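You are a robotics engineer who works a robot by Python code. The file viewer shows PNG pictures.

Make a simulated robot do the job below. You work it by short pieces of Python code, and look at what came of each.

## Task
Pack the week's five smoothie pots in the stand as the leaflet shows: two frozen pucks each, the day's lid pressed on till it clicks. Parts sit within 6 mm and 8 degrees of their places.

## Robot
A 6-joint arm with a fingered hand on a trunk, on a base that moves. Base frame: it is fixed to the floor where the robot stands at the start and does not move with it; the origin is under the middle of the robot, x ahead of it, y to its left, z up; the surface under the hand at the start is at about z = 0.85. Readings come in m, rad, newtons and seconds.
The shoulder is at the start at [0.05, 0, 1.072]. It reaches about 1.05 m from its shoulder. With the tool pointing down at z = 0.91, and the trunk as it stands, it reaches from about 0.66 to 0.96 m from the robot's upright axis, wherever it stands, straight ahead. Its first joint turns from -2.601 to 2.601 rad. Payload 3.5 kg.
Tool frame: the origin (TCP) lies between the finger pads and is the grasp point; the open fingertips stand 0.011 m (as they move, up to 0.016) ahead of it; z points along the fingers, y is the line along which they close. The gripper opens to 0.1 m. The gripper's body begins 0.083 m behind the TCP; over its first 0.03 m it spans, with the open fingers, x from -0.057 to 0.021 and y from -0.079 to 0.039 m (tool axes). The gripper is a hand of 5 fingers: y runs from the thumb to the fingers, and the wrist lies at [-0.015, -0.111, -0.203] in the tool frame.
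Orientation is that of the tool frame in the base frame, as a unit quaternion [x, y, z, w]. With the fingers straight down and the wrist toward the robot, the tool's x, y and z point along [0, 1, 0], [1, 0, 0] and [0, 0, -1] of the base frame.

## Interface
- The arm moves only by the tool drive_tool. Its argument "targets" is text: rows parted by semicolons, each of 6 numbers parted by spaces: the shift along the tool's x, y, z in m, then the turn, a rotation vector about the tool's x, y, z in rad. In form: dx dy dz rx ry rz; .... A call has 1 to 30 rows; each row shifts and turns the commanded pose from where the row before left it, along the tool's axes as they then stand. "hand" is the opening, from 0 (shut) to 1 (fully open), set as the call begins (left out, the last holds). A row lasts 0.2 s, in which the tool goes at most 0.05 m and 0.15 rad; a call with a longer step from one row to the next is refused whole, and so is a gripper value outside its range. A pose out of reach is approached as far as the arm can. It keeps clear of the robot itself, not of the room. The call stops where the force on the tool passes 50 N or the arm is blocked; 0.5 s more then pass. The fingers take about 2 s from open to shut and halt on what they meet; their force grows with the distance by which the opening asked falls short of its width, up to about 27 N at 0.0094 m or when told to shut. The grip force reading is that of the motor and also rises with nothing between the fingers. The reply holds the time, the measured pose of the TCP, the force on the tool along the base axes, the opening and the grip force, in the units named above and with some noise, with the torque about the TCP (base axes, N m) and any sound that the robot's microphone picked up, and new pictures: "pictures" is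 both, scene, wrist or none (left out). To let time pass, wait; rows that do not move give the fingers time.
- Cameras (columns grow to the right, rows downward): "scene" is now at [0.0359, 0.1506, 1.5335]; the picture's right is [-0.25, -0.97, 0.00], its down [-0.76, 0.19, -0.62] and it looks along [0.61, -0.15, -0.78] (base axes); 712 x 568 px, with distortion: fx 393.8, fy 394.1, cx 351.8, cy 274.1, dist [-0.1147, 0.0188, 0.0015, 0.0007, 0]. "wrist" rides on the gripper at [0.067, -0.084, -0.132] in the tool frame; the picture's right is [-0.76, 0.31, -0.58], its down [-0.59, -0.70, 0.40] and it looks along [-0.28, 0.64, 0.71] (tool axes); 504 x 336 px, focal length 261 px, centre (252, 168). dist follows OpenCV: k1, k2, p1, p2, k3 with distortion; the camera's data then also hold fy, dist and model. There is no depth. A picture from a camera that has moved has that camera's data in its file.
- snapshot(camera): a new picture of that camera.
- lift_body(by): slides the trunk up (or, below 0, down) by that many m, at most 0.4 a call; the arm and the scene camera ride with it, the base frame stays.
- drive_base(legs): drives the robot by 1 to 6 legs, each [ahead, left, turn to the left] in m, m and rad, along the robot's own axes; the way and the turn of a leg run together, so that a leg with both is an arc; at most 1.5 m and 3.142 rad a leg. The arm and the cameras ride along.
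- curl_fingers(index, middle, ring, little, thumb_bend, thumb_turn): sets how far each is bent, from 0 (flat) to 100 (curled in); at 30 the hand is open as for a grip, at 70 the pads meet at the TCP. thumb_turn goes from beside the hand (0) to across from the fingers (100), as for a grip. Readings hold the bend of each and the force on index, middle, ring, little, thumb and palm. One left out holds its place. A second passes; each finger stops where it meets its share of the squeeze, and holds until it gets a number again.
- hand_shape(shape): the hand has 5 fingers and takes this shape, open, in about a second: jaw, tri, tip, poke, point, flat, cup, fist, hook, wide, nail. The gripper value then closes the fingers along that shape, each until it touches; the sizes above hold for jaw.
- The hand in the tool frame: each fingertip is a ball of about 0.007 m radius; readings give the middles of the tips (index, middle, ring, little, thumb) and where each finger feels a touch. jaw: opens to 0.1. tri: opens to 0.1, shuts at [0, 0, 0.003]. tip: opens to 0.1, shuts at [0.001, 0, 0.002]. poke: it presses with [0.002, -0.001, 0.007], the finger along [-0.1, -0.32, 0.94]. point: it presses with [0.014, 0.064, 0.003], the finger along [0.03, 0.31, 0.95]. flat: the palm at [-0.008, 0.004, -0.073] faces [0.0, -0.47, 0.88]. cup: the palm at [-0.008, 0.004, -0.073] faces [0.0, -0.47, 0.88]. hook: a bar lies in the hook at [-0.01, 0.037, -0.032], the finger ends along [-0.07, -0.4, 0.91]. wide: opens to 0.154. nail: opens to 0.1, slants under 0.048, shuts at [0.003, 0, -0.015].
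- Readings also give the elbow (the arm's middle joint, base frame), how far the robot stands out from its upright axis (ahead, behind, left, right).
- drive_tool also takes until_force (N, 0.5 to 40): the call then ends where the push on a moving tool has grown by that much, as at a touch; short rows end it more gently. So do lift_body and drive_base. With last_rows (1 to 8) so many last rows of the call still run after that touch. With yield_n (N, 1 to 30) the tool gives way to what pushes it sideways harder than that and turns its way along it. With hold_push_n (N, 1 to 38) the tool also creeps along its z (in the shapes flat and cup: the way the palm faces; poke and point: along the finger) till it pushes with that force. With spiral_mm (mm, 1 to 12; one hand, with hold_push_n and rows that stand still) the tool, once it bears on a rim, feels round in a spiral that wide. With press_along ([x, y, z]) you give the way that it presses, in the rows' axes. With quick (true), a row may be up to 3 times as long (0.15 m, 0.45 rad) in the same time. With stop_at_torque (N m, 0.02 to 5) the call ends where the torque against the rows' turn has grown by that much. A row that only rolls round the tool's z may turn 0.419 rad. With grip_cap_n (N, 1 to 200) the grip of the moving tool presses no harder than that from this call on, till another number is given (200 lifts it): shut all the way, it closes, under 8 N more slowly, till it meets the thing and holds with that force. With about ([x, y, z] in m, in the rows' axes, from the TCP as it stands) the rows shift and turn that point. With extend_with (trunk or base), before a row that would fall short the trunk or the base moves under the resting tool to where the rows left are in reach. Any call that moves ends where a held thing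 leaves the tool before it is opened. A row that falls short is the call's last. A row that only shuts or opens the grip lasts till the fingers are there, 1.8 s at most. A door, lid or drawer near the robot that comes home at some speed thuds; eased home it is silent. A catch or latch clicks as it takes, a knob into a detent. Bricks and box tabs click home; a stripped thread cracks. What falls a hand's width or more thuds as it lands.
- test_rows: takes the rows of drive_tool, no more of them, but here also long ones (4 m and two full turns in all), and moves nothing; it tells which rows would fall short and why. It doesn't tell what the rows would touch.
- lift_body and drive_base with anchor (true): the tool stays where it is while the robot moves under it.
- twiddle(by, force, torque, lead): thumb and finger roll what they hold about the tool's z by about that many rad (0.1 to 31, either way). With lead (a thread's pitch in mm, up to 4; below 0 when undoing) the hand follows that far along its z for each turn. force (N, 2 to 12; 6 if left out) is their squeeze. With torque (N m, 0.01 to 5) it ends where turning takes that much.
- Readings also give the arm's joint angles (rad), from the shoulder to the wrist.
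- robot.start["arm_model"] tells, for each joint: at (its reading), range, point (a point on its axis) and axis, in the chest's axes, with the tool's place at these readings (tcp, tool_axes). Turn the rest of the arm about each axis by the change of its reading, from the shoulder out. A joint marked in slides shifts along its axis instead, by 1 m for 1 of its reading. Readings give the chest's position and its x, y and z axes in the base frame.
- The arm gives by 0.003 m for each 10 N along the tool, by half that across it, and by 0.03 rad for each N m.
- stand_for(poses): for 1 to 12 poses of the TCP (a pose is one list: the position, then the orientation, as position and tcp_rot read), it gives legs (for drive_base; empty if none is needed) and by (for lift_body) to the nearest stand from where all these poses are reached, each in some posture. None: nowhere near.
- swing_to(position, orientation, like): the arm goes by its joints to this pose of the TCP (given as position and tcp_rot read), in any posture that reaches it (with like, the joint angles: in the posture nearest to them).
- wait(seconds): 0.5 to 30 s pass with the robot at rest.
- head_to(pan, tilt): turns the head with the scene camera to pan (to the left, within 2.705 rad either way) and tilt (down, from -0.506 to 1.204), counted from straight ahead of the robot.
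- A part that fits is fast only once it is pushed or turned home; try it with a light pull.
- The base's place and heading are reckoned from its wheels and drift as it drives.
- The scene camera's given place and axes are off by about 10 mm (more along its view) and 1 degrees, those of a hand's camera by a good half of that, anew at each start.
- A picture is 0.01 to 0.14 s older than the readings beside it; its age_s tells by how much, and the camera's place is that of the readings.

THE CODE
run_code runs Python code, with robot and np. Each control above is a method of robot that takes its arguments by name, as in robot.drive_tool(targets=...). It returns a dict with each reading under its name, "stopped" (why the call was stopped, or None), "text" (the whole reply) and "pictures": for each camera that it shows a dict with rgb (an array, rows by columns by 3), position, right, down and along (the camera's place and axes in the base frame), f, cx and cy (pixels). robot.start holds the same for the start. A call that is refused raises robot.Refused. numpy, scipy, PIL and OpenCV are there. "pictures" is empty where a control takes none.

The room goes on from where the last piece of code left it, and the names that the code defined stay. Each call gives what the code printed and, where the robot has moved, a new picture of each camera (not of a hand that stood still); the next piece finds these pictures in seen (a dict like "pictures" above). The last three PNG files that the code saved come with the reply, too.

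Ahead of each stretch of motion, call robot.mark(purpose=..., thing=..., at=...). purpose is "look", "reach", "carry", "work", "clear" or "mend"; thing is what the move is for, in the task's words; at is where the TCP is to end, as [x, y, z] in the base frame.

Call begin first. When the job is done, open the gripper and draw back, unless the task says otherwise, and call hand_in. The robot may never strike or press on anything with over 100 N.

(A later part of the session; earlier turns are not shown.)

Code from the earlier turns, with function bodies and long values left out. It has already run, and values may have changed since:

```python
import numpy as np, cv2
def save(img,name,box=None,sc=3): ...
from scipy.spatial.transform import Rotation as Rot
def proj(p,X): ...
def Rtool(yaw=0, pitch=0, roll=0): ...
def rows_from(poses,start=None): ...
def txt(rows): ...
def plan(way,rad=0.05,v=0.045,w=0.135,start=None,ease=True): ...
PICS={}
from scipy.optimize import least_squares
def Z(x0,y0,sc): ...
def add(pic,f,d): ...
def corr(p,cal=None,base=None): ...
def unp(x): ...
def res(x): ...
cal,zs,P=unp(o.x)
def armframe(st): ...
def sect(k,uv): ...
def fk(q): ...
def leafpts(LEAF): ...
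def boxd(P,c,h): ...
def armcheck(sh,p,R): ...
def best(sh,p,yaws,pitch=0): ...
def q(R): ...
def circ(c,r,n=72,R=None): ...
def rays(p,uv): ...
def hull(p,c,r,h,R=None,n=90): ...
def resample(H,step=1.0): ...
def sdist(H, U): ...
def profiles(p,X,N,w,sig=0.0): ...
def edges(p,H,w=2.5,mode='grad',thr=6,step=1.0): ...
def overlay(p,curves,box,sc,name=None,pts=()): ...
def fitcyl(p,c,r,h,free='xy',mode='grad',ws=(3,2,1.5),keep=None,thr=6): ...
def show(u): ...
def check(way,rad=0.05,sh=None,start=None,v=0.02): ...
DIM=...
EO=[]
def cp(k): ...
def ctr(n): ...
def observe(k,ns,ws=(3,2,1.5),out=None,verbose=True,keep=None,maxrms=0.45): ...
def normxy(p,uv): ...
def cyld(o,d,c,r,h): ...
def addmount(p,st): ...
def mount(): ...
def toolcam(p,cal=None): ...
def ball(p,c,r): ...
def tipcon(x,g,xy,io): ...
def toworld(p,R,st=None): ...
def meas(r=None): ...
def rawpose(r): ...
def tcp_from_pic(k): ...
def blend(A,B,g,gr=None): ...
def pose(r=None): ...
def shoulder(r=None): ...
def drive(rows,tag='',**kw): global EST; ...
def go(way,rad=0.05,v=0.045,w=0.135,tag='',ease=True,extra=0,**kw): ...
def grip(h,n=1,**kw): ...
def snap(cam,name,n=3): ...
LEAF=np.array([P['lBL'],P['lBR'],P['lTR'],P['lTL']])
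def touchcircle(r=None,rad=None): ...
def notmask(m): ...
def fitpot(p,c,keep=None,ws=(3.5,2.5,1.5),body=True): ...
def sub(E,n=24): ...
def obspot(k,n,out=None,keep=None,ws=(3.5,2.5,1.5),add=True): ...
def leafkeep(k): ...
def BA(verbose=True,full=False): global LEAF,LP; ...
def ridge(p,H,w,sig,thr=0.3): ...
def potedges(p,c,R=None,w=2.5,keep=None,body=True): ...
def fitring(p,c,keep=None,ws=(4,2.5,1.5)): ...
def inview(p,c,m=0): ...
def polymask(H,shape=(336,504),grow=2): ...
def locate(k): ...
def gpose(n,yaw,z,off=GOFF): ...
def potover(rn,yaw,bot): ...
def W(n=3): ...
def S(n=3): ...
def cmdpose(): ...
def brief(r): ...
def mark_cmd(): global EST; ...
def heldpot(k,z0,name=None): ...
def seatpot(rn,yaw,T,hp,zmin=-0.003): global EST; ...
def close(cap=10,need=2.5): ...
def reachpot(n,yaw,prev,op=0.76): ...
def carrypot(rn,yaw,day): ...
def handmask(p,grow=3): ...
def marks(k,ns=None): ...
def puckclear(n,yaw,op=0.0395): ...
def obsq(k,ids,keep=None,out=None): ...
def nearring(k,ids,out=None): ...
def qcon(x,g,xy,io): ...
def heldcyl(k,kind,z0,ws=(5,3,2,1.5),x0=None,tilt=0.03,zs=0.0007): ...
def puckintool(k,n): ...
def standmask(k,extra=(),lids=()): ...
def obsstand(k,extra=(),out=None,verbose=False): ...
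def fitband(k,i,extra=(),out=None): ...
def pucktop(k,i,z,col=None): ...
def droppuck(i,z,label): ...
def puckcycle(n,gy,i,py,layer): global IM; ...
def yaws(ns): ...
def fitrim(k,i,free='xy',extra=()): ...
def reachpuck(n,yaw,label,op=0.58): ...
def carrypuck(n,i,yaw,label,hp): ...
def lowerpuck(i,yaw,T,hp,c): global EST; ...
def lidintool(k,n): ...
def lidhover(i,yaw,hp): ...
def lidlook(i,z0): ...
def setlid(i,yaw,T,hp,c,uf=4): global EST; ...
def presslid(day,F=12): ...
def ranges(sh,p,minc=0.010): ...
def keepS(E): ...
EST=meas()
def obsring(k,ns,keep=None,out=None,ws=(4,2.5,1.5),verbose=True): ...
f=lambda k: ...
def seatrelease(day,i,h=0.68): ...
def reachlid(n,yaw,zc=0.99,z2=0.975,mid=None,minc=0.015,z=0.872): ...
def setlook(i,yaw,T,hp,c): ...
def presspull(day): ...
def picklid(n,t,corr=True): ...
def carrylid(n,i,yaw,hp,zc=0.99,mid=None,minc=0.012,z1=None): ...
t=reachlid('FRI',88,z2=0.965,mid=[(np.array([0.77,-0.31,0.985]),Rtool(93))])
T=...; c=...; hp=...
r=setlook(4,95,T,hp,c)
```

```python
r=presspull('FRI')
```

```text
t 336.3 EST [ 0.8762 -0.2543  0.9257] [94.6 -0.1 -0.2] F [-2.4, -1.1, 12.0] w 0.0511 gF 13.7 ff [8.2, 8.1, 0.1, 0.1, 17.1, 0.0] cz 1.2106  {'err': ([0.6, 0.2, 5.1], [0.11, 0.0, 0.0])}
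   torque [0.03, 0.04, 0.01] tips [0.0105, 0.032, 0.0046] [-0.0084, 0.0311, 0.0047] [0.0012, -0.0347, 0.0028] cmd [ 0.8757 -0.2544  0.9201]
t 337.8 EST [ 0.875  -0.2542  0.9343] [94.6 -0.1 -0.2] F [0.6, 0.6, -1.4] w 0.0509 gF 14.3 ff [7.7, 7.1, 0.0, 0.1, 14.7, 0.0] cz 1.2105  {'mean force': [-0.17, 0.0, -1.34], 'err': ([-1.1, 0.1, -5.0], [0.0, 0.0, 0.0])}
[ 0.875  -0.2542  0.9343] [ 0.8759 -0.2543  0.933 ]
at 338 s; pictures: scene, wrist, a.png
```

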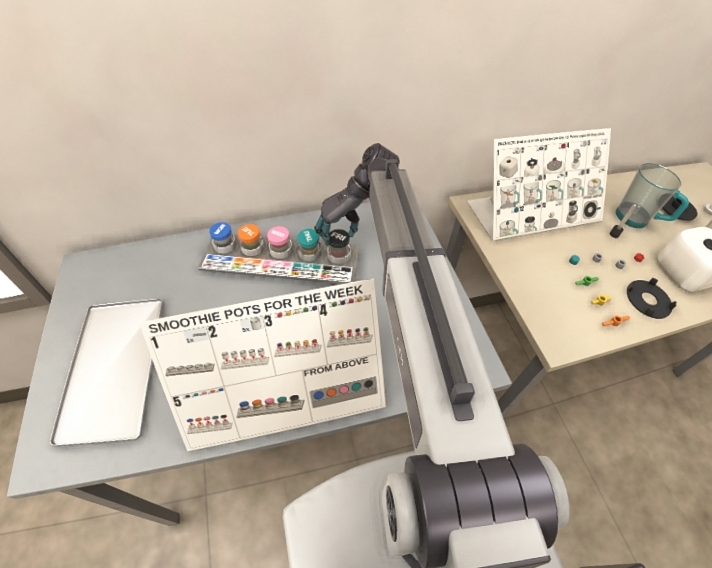

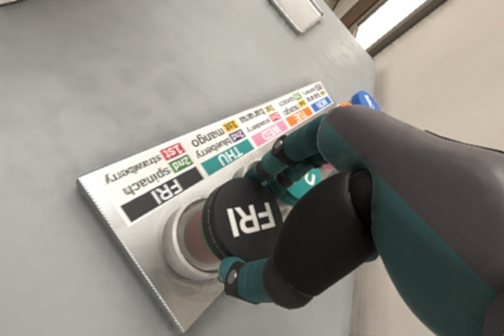

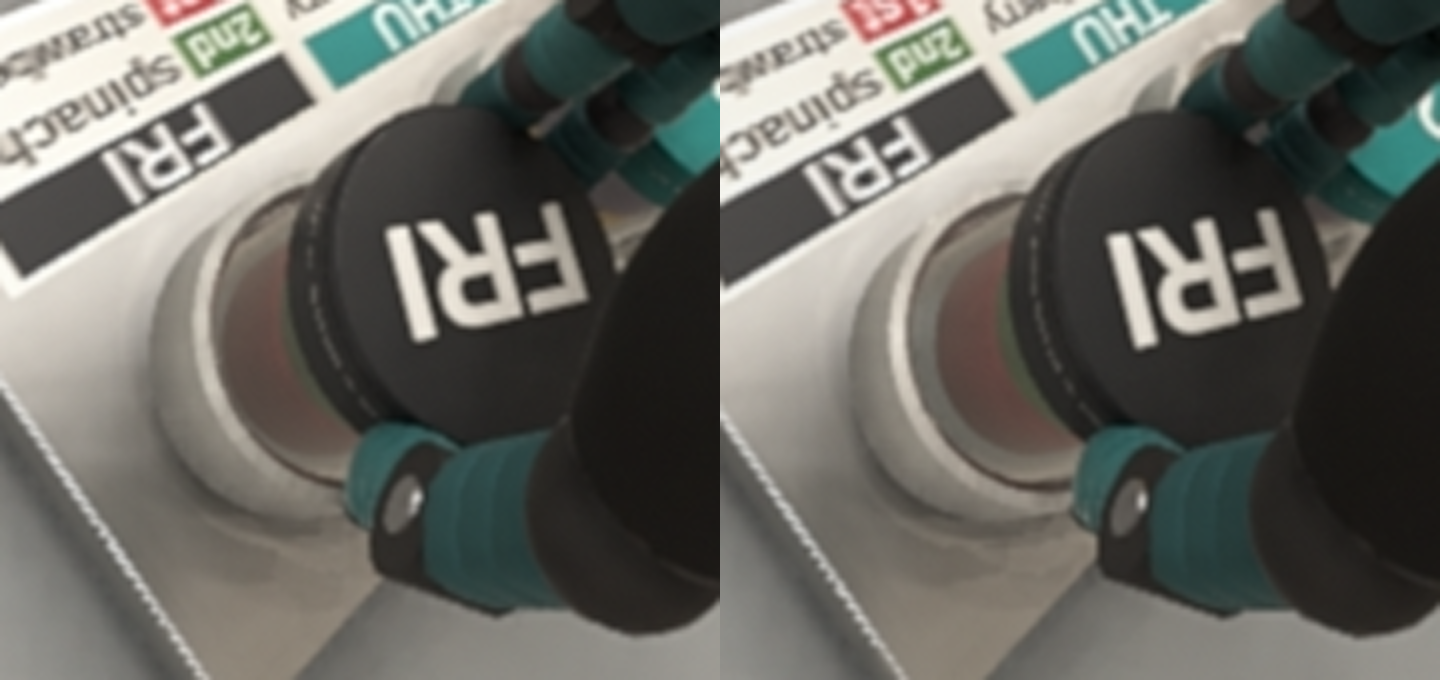

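```python
r=seatrelease('FRI',4)
k=W(); pt=toolcam(PICS[k]); hm=handmask(cp(k)); sh=shoulder()
for pos in ([0.84,-0.42,1.03],[0.80,-0.42,1.03],[0.86,-0.44,1.05],[0.80,-0.40,1.06]):
    for yw in (20,30,40,50,60):
        R=Rtool(yw); U=np.array([proj(pt,R.T@(np.r_[P['q%d'%i][:2],z]-pos))[0] for i in range(5) for z in(0.927,0.885)])
        ok=[(15<u[0]<490 and 15<u[1]<320 and not hm[max(int(u[1])-12,0):int(u[1])+12,max(int(u[0])-12,0):int(u[0])+12].any()) for u in U]
        print(pos,yw,sum(ok),np.round(U[[0,8]]).tolist(),np.round(armcheck(sh,np.array(pos),R),3))
```

```text
t 339.6 EST [ 0.875  -0.2543  0.9281] [94.6 -0.1 -0.2] F [-0.3, -0.4, 1.1] w 0.0503 gF 13.5 ff [8.0, 6.7, 0.0, 0.0, 15.1, 0.0] cz 1.2105 STOP stopped in row 5: the force on the tool changed by as much as was aske {'err': ([-0.0, -0.1, 3.8], [0.0, 0.0, 0.0])}
[ 0.8756 -0.2541  0.9267]
t 341.4 EST [ 0.8753 -0.2546  0.9279] [94.6 -0.1 -0.2] F [-0.1, 0.5, 0.1] w 0.0703 gF 0.0 ff [0.1, 0.1, 0.0, 0.1, 0.1, 0.0] cz 1.2105  {'mean force': [-0.37, -0.03, 0.65], 'err': ([0.8, -0.8, -0.6], [0.0, 0.0, 0.0])}
   tips [0.0086, 0.0408, 0.0037] [-0.0094, 0.0407, 0.0039] [0.0002, -0.042, 0.003]
[0.84, -0.42, 1.03] 20 4 [[34.0, -129.0], [112.0, 97.0]] [0.112 0.169 0.106 1.131 0.038]
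[0.84, -0.42, 1.03] 30 5 [[110.0, -91.0], [141.0, 96.0]] [0.118 0.181 0.122 1.222 0.037]
[0.84, -0.42, 1.03] 40 5 [[168.0, -58.0], [167.0, 99.0]] [0.122 0.197 0.14  1.32  0.036]
[0.84, -0.42, 1.03] 50 7 [[214.0, -27.0], [191.0, 106.0]] [0.124 0.21  0.159 1.423 0.035]
[0.84, -0.42, 1.03] 60 9 [[252.0, 3.0], [212.0, 115.0]] [0.124 0.224 0.178 1.526 0.034]
[0.8, -0.42, 1.03] 20 4 [[68.0, -119.0], [145.0, 87.0]] [0.12  0.142 0.069 1.145 0.04 ]
[0.8, -0.42, 1.03] 30 5 [[136.0, -82.0], [173.0, 92.0]] [0.126 0.157 0.085 1.237 0.039]
[0.8, -0.42, 1.03] 40 5 [[190.0, -48.0], [197.0, 100.0]] [0.13  0.172 0.103 1.337 0.038]
[0.8, -0.42, 1.03] 50 7 [[232.0, -17.0], [219.0, 110.0]] [0.132 0.184 0.122 1.44  0.037]
[0.8, -0.42, 1.03] 60 9 [[268.0, 13.0], [239.0, 123.0]] [0.133 0.2   0.142 1.543 0.036]
[0.86, -0.44, 1.05] 20 4 [[5.0, -129.0], [77.0, 98.0]] [0.124 0.201 0.133 1.167 0.069]
[0.86, -0.44, 1.05] 30 4 [[87.0, -92.0], [109.0, 94.0]] [0.129 0.212 0.149 1.257 0.067]
[0.86, -0.44, 1.05] 40 5 [[149.0, -60.0], [139.0, 95.0]] [0.132 0.229 0.167 1.354 0.065]
[0.86, -0.44, 1.05] 50 6 [[198.0, -29.0], [166.0, 99.0]] [0.134 0.242 0.186 1.455 0.063]
[0.86, -0.44, 1.05] 60 9 [[238.0, 0.0], [191.0, 106.0]] [0.134 0.255 0.206 1.558 0.061]
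[0.8, -0.4, 1.06] 20 5 [[75.0, -82.0], [148.0, 116.0]] [0.123 0.137 0.064 1.18  0.096]
[0.8, -0.4, 1.06] 30 6 [[137.0, -52.0], [171.0, 120.0]] [0.128 0.15  0.08  1.267 0.093]
[0.8, -0.4, 1.06] 40 7 [[186.0, -24.0], [192.0, 126.0]] [0.131 0.165 0.097 1.363 0.09 ]
[0.8, -0.4, 1.06] 50 9 [[227.0, 4.0], [211.0, 135.0]] [0.133 0.177 0.116 1.463 0.087]
[0.8, -0.4, 1.06] 60 10 [[260.0, 31.0], [228.0, 146.0]] [0.133 0.191 0.136 1.565 0.085]
at 341 s; pictures: scene, wrist
```

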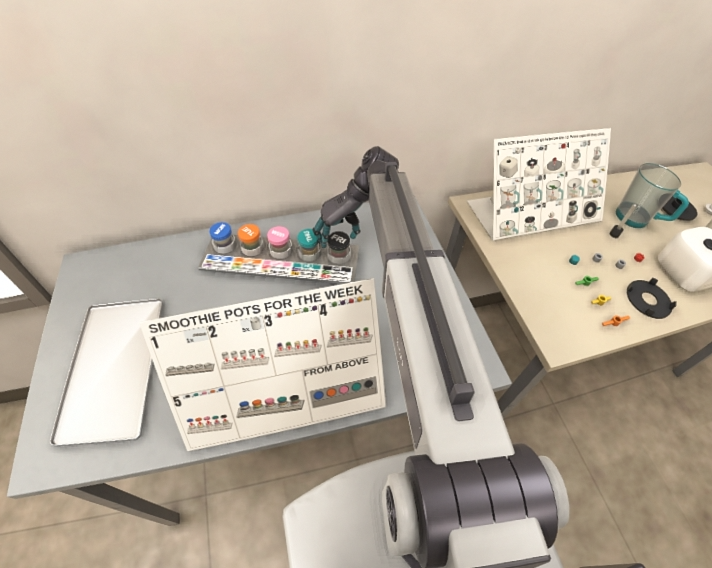

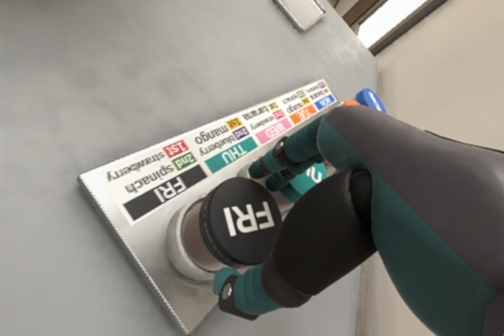

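```python
mark_cmd(); p0,R0_=EST; end=np.array([0.80,-0.40,1.06])
way=[(np.r_[p0[:2],1.0],R0_),(end,Rtool(62))]
o=check(way,0.03)
robot.mark(purpose='clear',thing='the packed smoothie pots',at=end.tolist())
ps=plan(way,0.03,0.035,0.135); rows=rows_from(ps); j=next(i for i,(p_,_) in enumerate(ps) if p_[2]>0.965)+1
r=drive(rows[:j]); 
if not r['stopped']: r=drive(rows[j:],hand=1.0)
brief(r)
ks=S(5); kw=W(5)
save(PICS[ks]['rgb'],'a.png',(185,205,375,295),7); save(PICS[kw]['rgb'],'b.png',(130,0,330,220),5); save(PICS[ks]['rgb'],'c.png',(135,270,395,455),5)
```

```text
clear arm 31 (end 133) hand 187 mm; ext 0.139..0.236; q6 max 1.70; el -0.09..0.08
t 343.6 EST [ 0.8447 -0.3203  1.0276] [80.1  0.4  0.3] F [-0.6, -0.5, -0.4] w 0.0998 gF 0.1 ff [0.1, 0.1, 0.0, 0.1, 0.0, 0.0] cz 1.2105  {'out of reach, approached as far as the arm can': "row 4 (row 4: the arm would meet the robot's body; short by 0.022 m and 0.07 rad)", 'err': ([44.7, 79.8, -32.5], [0.5, 0.11, 18.06])}
at 344 s; pictures: scene, wrist, a.png, b.png, c.png
```

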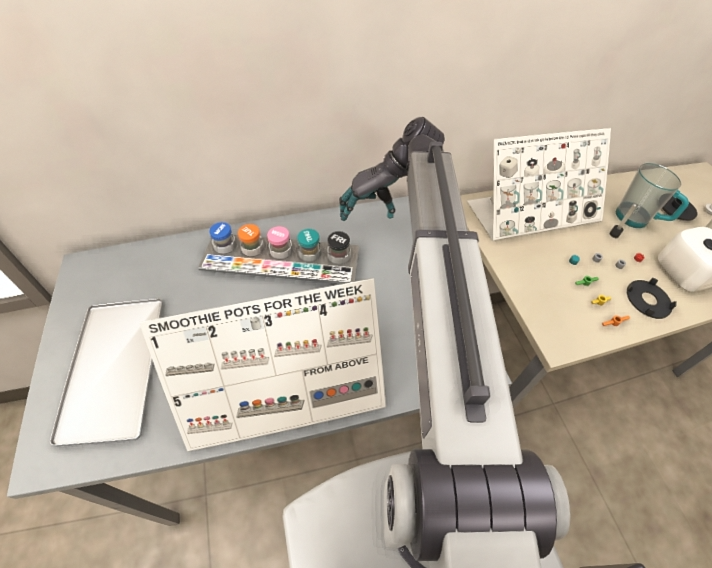

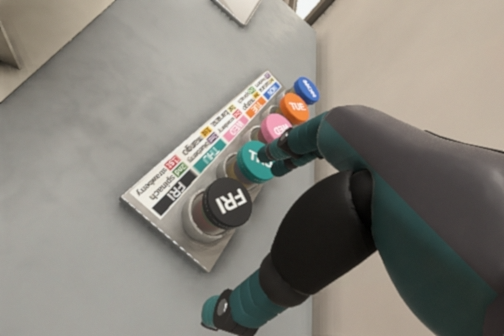

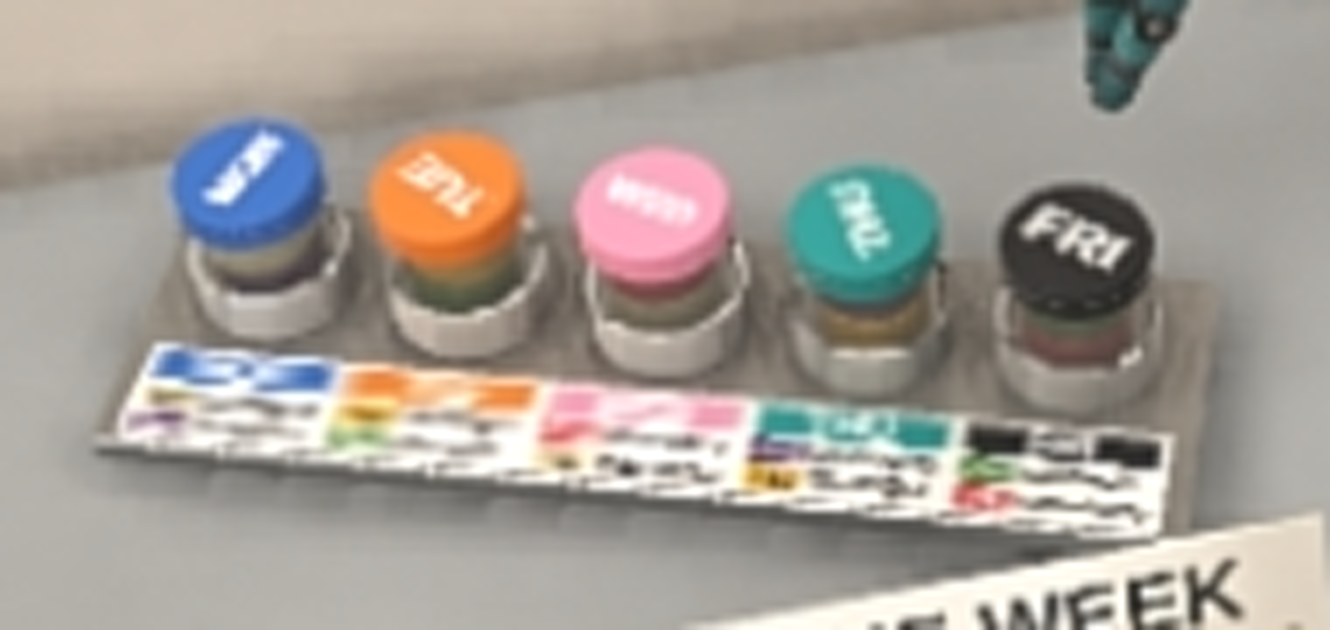

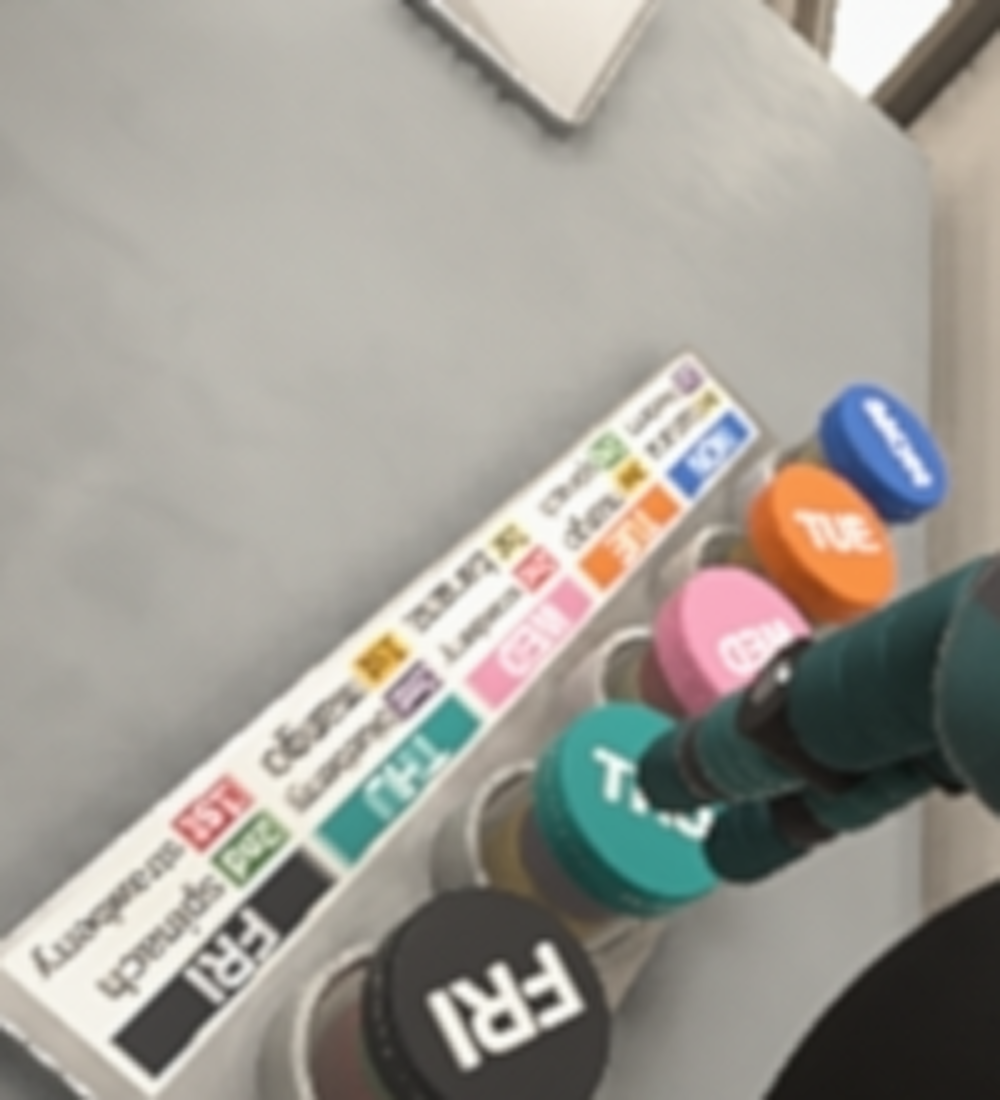

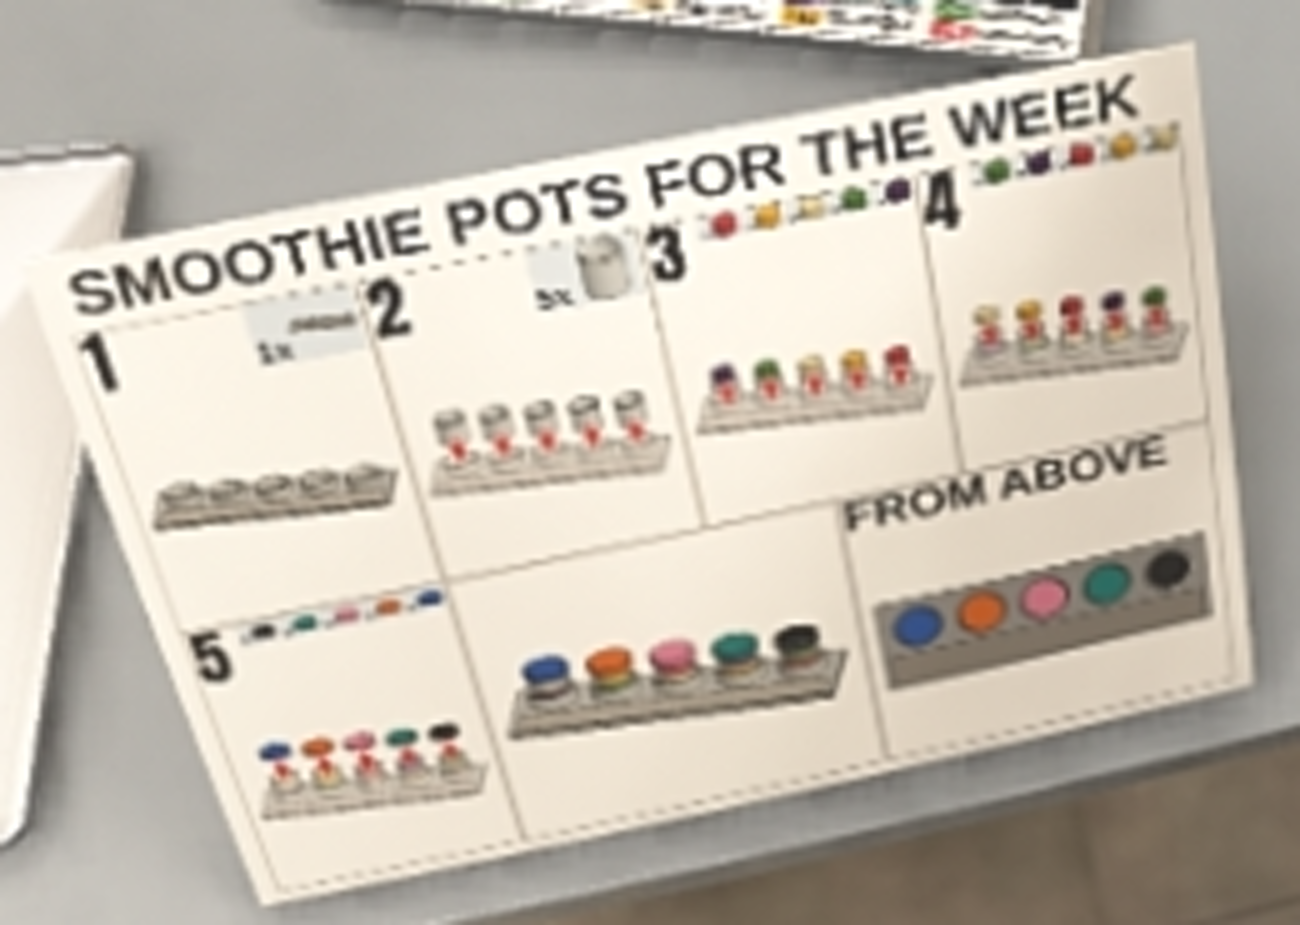

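```python
mark_cmd(); end=np.array([0.79,-0.41,1.02]); way=[(end,Rtool(66))]
o=check(way); rows=rows_from(plan(way,0.03,0.035,0.135)); tr=robot.test_rows(targets=txt(rows))['text']; print(tr[:200])
if tr.startswith('every row'):
    robot.mark(purpose='clear',thing='the packed smoothie pots',at=end.tolist())
    r=drive(rows); brief(r)
ks=S(5); kw=W(5); out=([],[]); obsstand(kw,(),out,verbose=True)
if any(e[0]==kw for e in EO): locate(kw)
pS,pW=cp(ks),cp(kw); keepW=notmask(handmask(pW)); HS=[];HW=[]
for i,d in enumerate(('MON','TUE','WED','THU','FRI')):
    x=np.r_[P['r%d'%i][:2],0.9268,0,0]; RR=lambda x:Rot.from_rotvec([x[3],x[4],0]).as_matrix()
    H=lambda p,x:hull(p,x[:3],DIM['lid_r'],DIM['lid_h'],RR(x))
    for w in(2.5,1.5,1.2):
        ES=edges(pS,H(pS,x),w,'grad',5); EW=edges(pW,H(pW,x),w*1.3,'grad',5); EW=EW[keepW(EW)]
        x=least_squares(lambda x:np.r_[sdist(H(pS,x),ES),sdist(H(pW,x),EW),x[3:]/.2],x,loss='cauchy',f_scale=.4,x_scale=[.001]*3+[.02]*2).x
    print(d,'off socket mm',np.round((x[:2]-P['r%d'%i][:2])*1e3,1),'top z %.4f'%x[2],'tilt deg',np.round(np.degrees(x[3:]),1)); HS.append(H(pS,x)); HW.append(H(pW,x))
overlay(pS,HS+[proj(pS,LEAF[[2,3]])],(135,205,385,335),5,'a.png'); overlay(pW,HW,(150,0,350,200),5,'b.png');
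```

```text
clear arm 87 (end 127) hand 189 mm; ext 0.140..0.180; q6 max 1.64; el 0.02..0.03
every row is in reach
fingertips at the last pose, as now bent (base frame): [[0.811, -0.353, 1.019], [0.828, -0.36, 1.016], [0.813, -0.433, 1.06], [0.821, -0.436, 1.069], [0.774, -0.461, 1.017]]
t 345.5 EST [ 0.7901 -0.4103  1.0195] [66.  -0.1 -0.2] F [0.1, -0.1, 0.2] w 0.0998 gF 0.1 ff [0.0, 0.0, 0.1, 0.1, 0.0, 0.1] cz 1.2105  {'err': ([0.4, -0.9, -1.8], [-0.41, -0.26, 0.05])}
W125 r0 d(mm) [0. 0.] 6 rms 9.00 SKIP
W125 r1 d(mm) [0. 0.] 8 rms 9.00 SKIP
W125 r2 d(mm) [0. 0.] 11 rms 9.00 SKIP
W125 r3 d(mm) [-1.8  0.6] 18 rms 0.07 SKIP
W125 r4 d(mm) [-1.7  0.9] 46 rms 0.09 
locate W125 [ 1.3 -0.7  0.  -0.2 -0.4 -0.5] n 1
MON off socket mm [-0.7  0.5] top z 0.9251 tilt deg [-0.8 -0.9]
TUE off socket mm [-0.   0.7] top z 0.9259 tilt deg [ 1.6 -2.2]
WED off socket mm [0.6 0.8] top z 0.9252 tilt deg [ 2.3 -1.9]
THU off socket mm [0.4 0. ] top z 0.9258 tilt deg [1.6 0.1]
FRI off socket mm [0.9 0.5] top z 0.9251 tilt deg [ 0.9 -0.6]
at 346 s; pictures: scene, wrist, a.png, b.png
```

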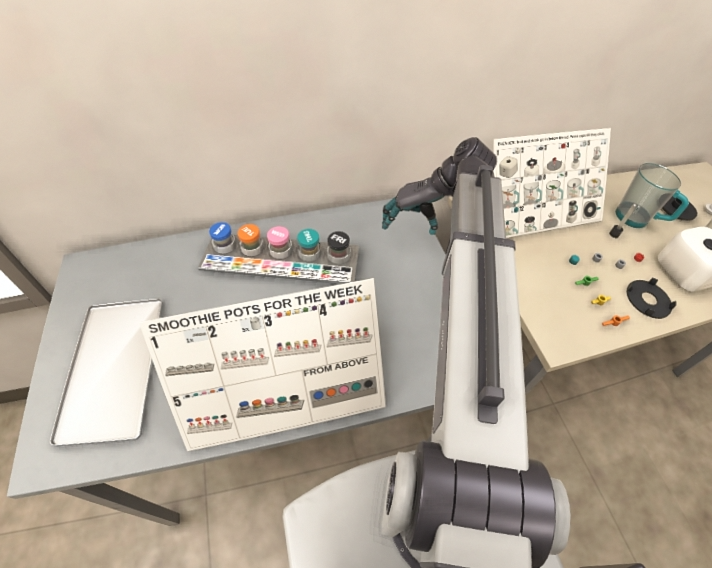

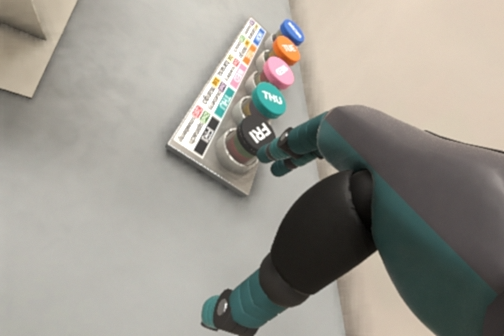

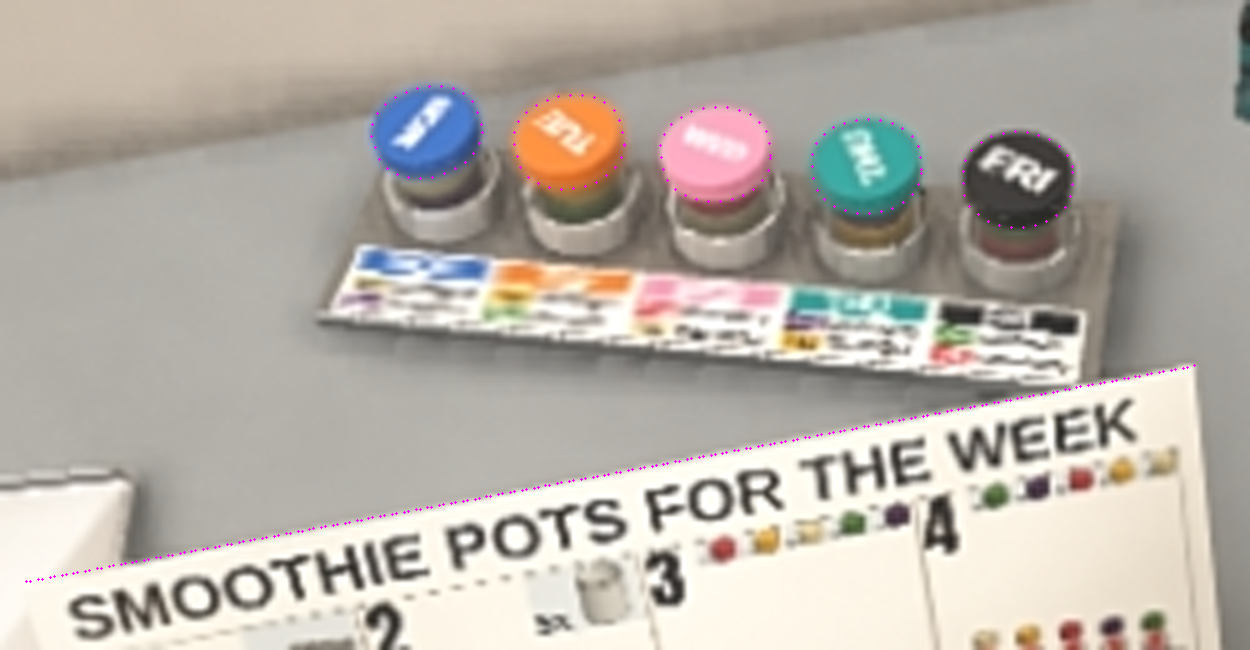

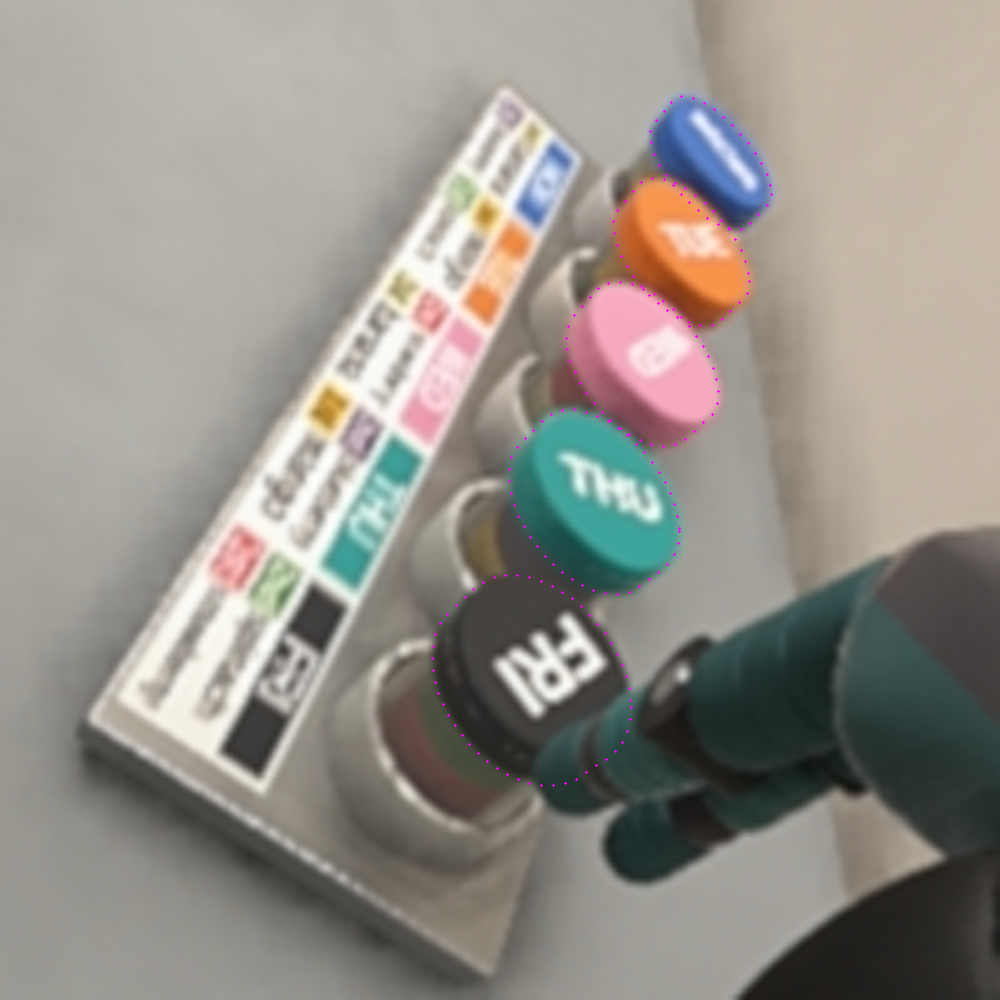

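Request:
hand_in()

```text
Handed in.
```

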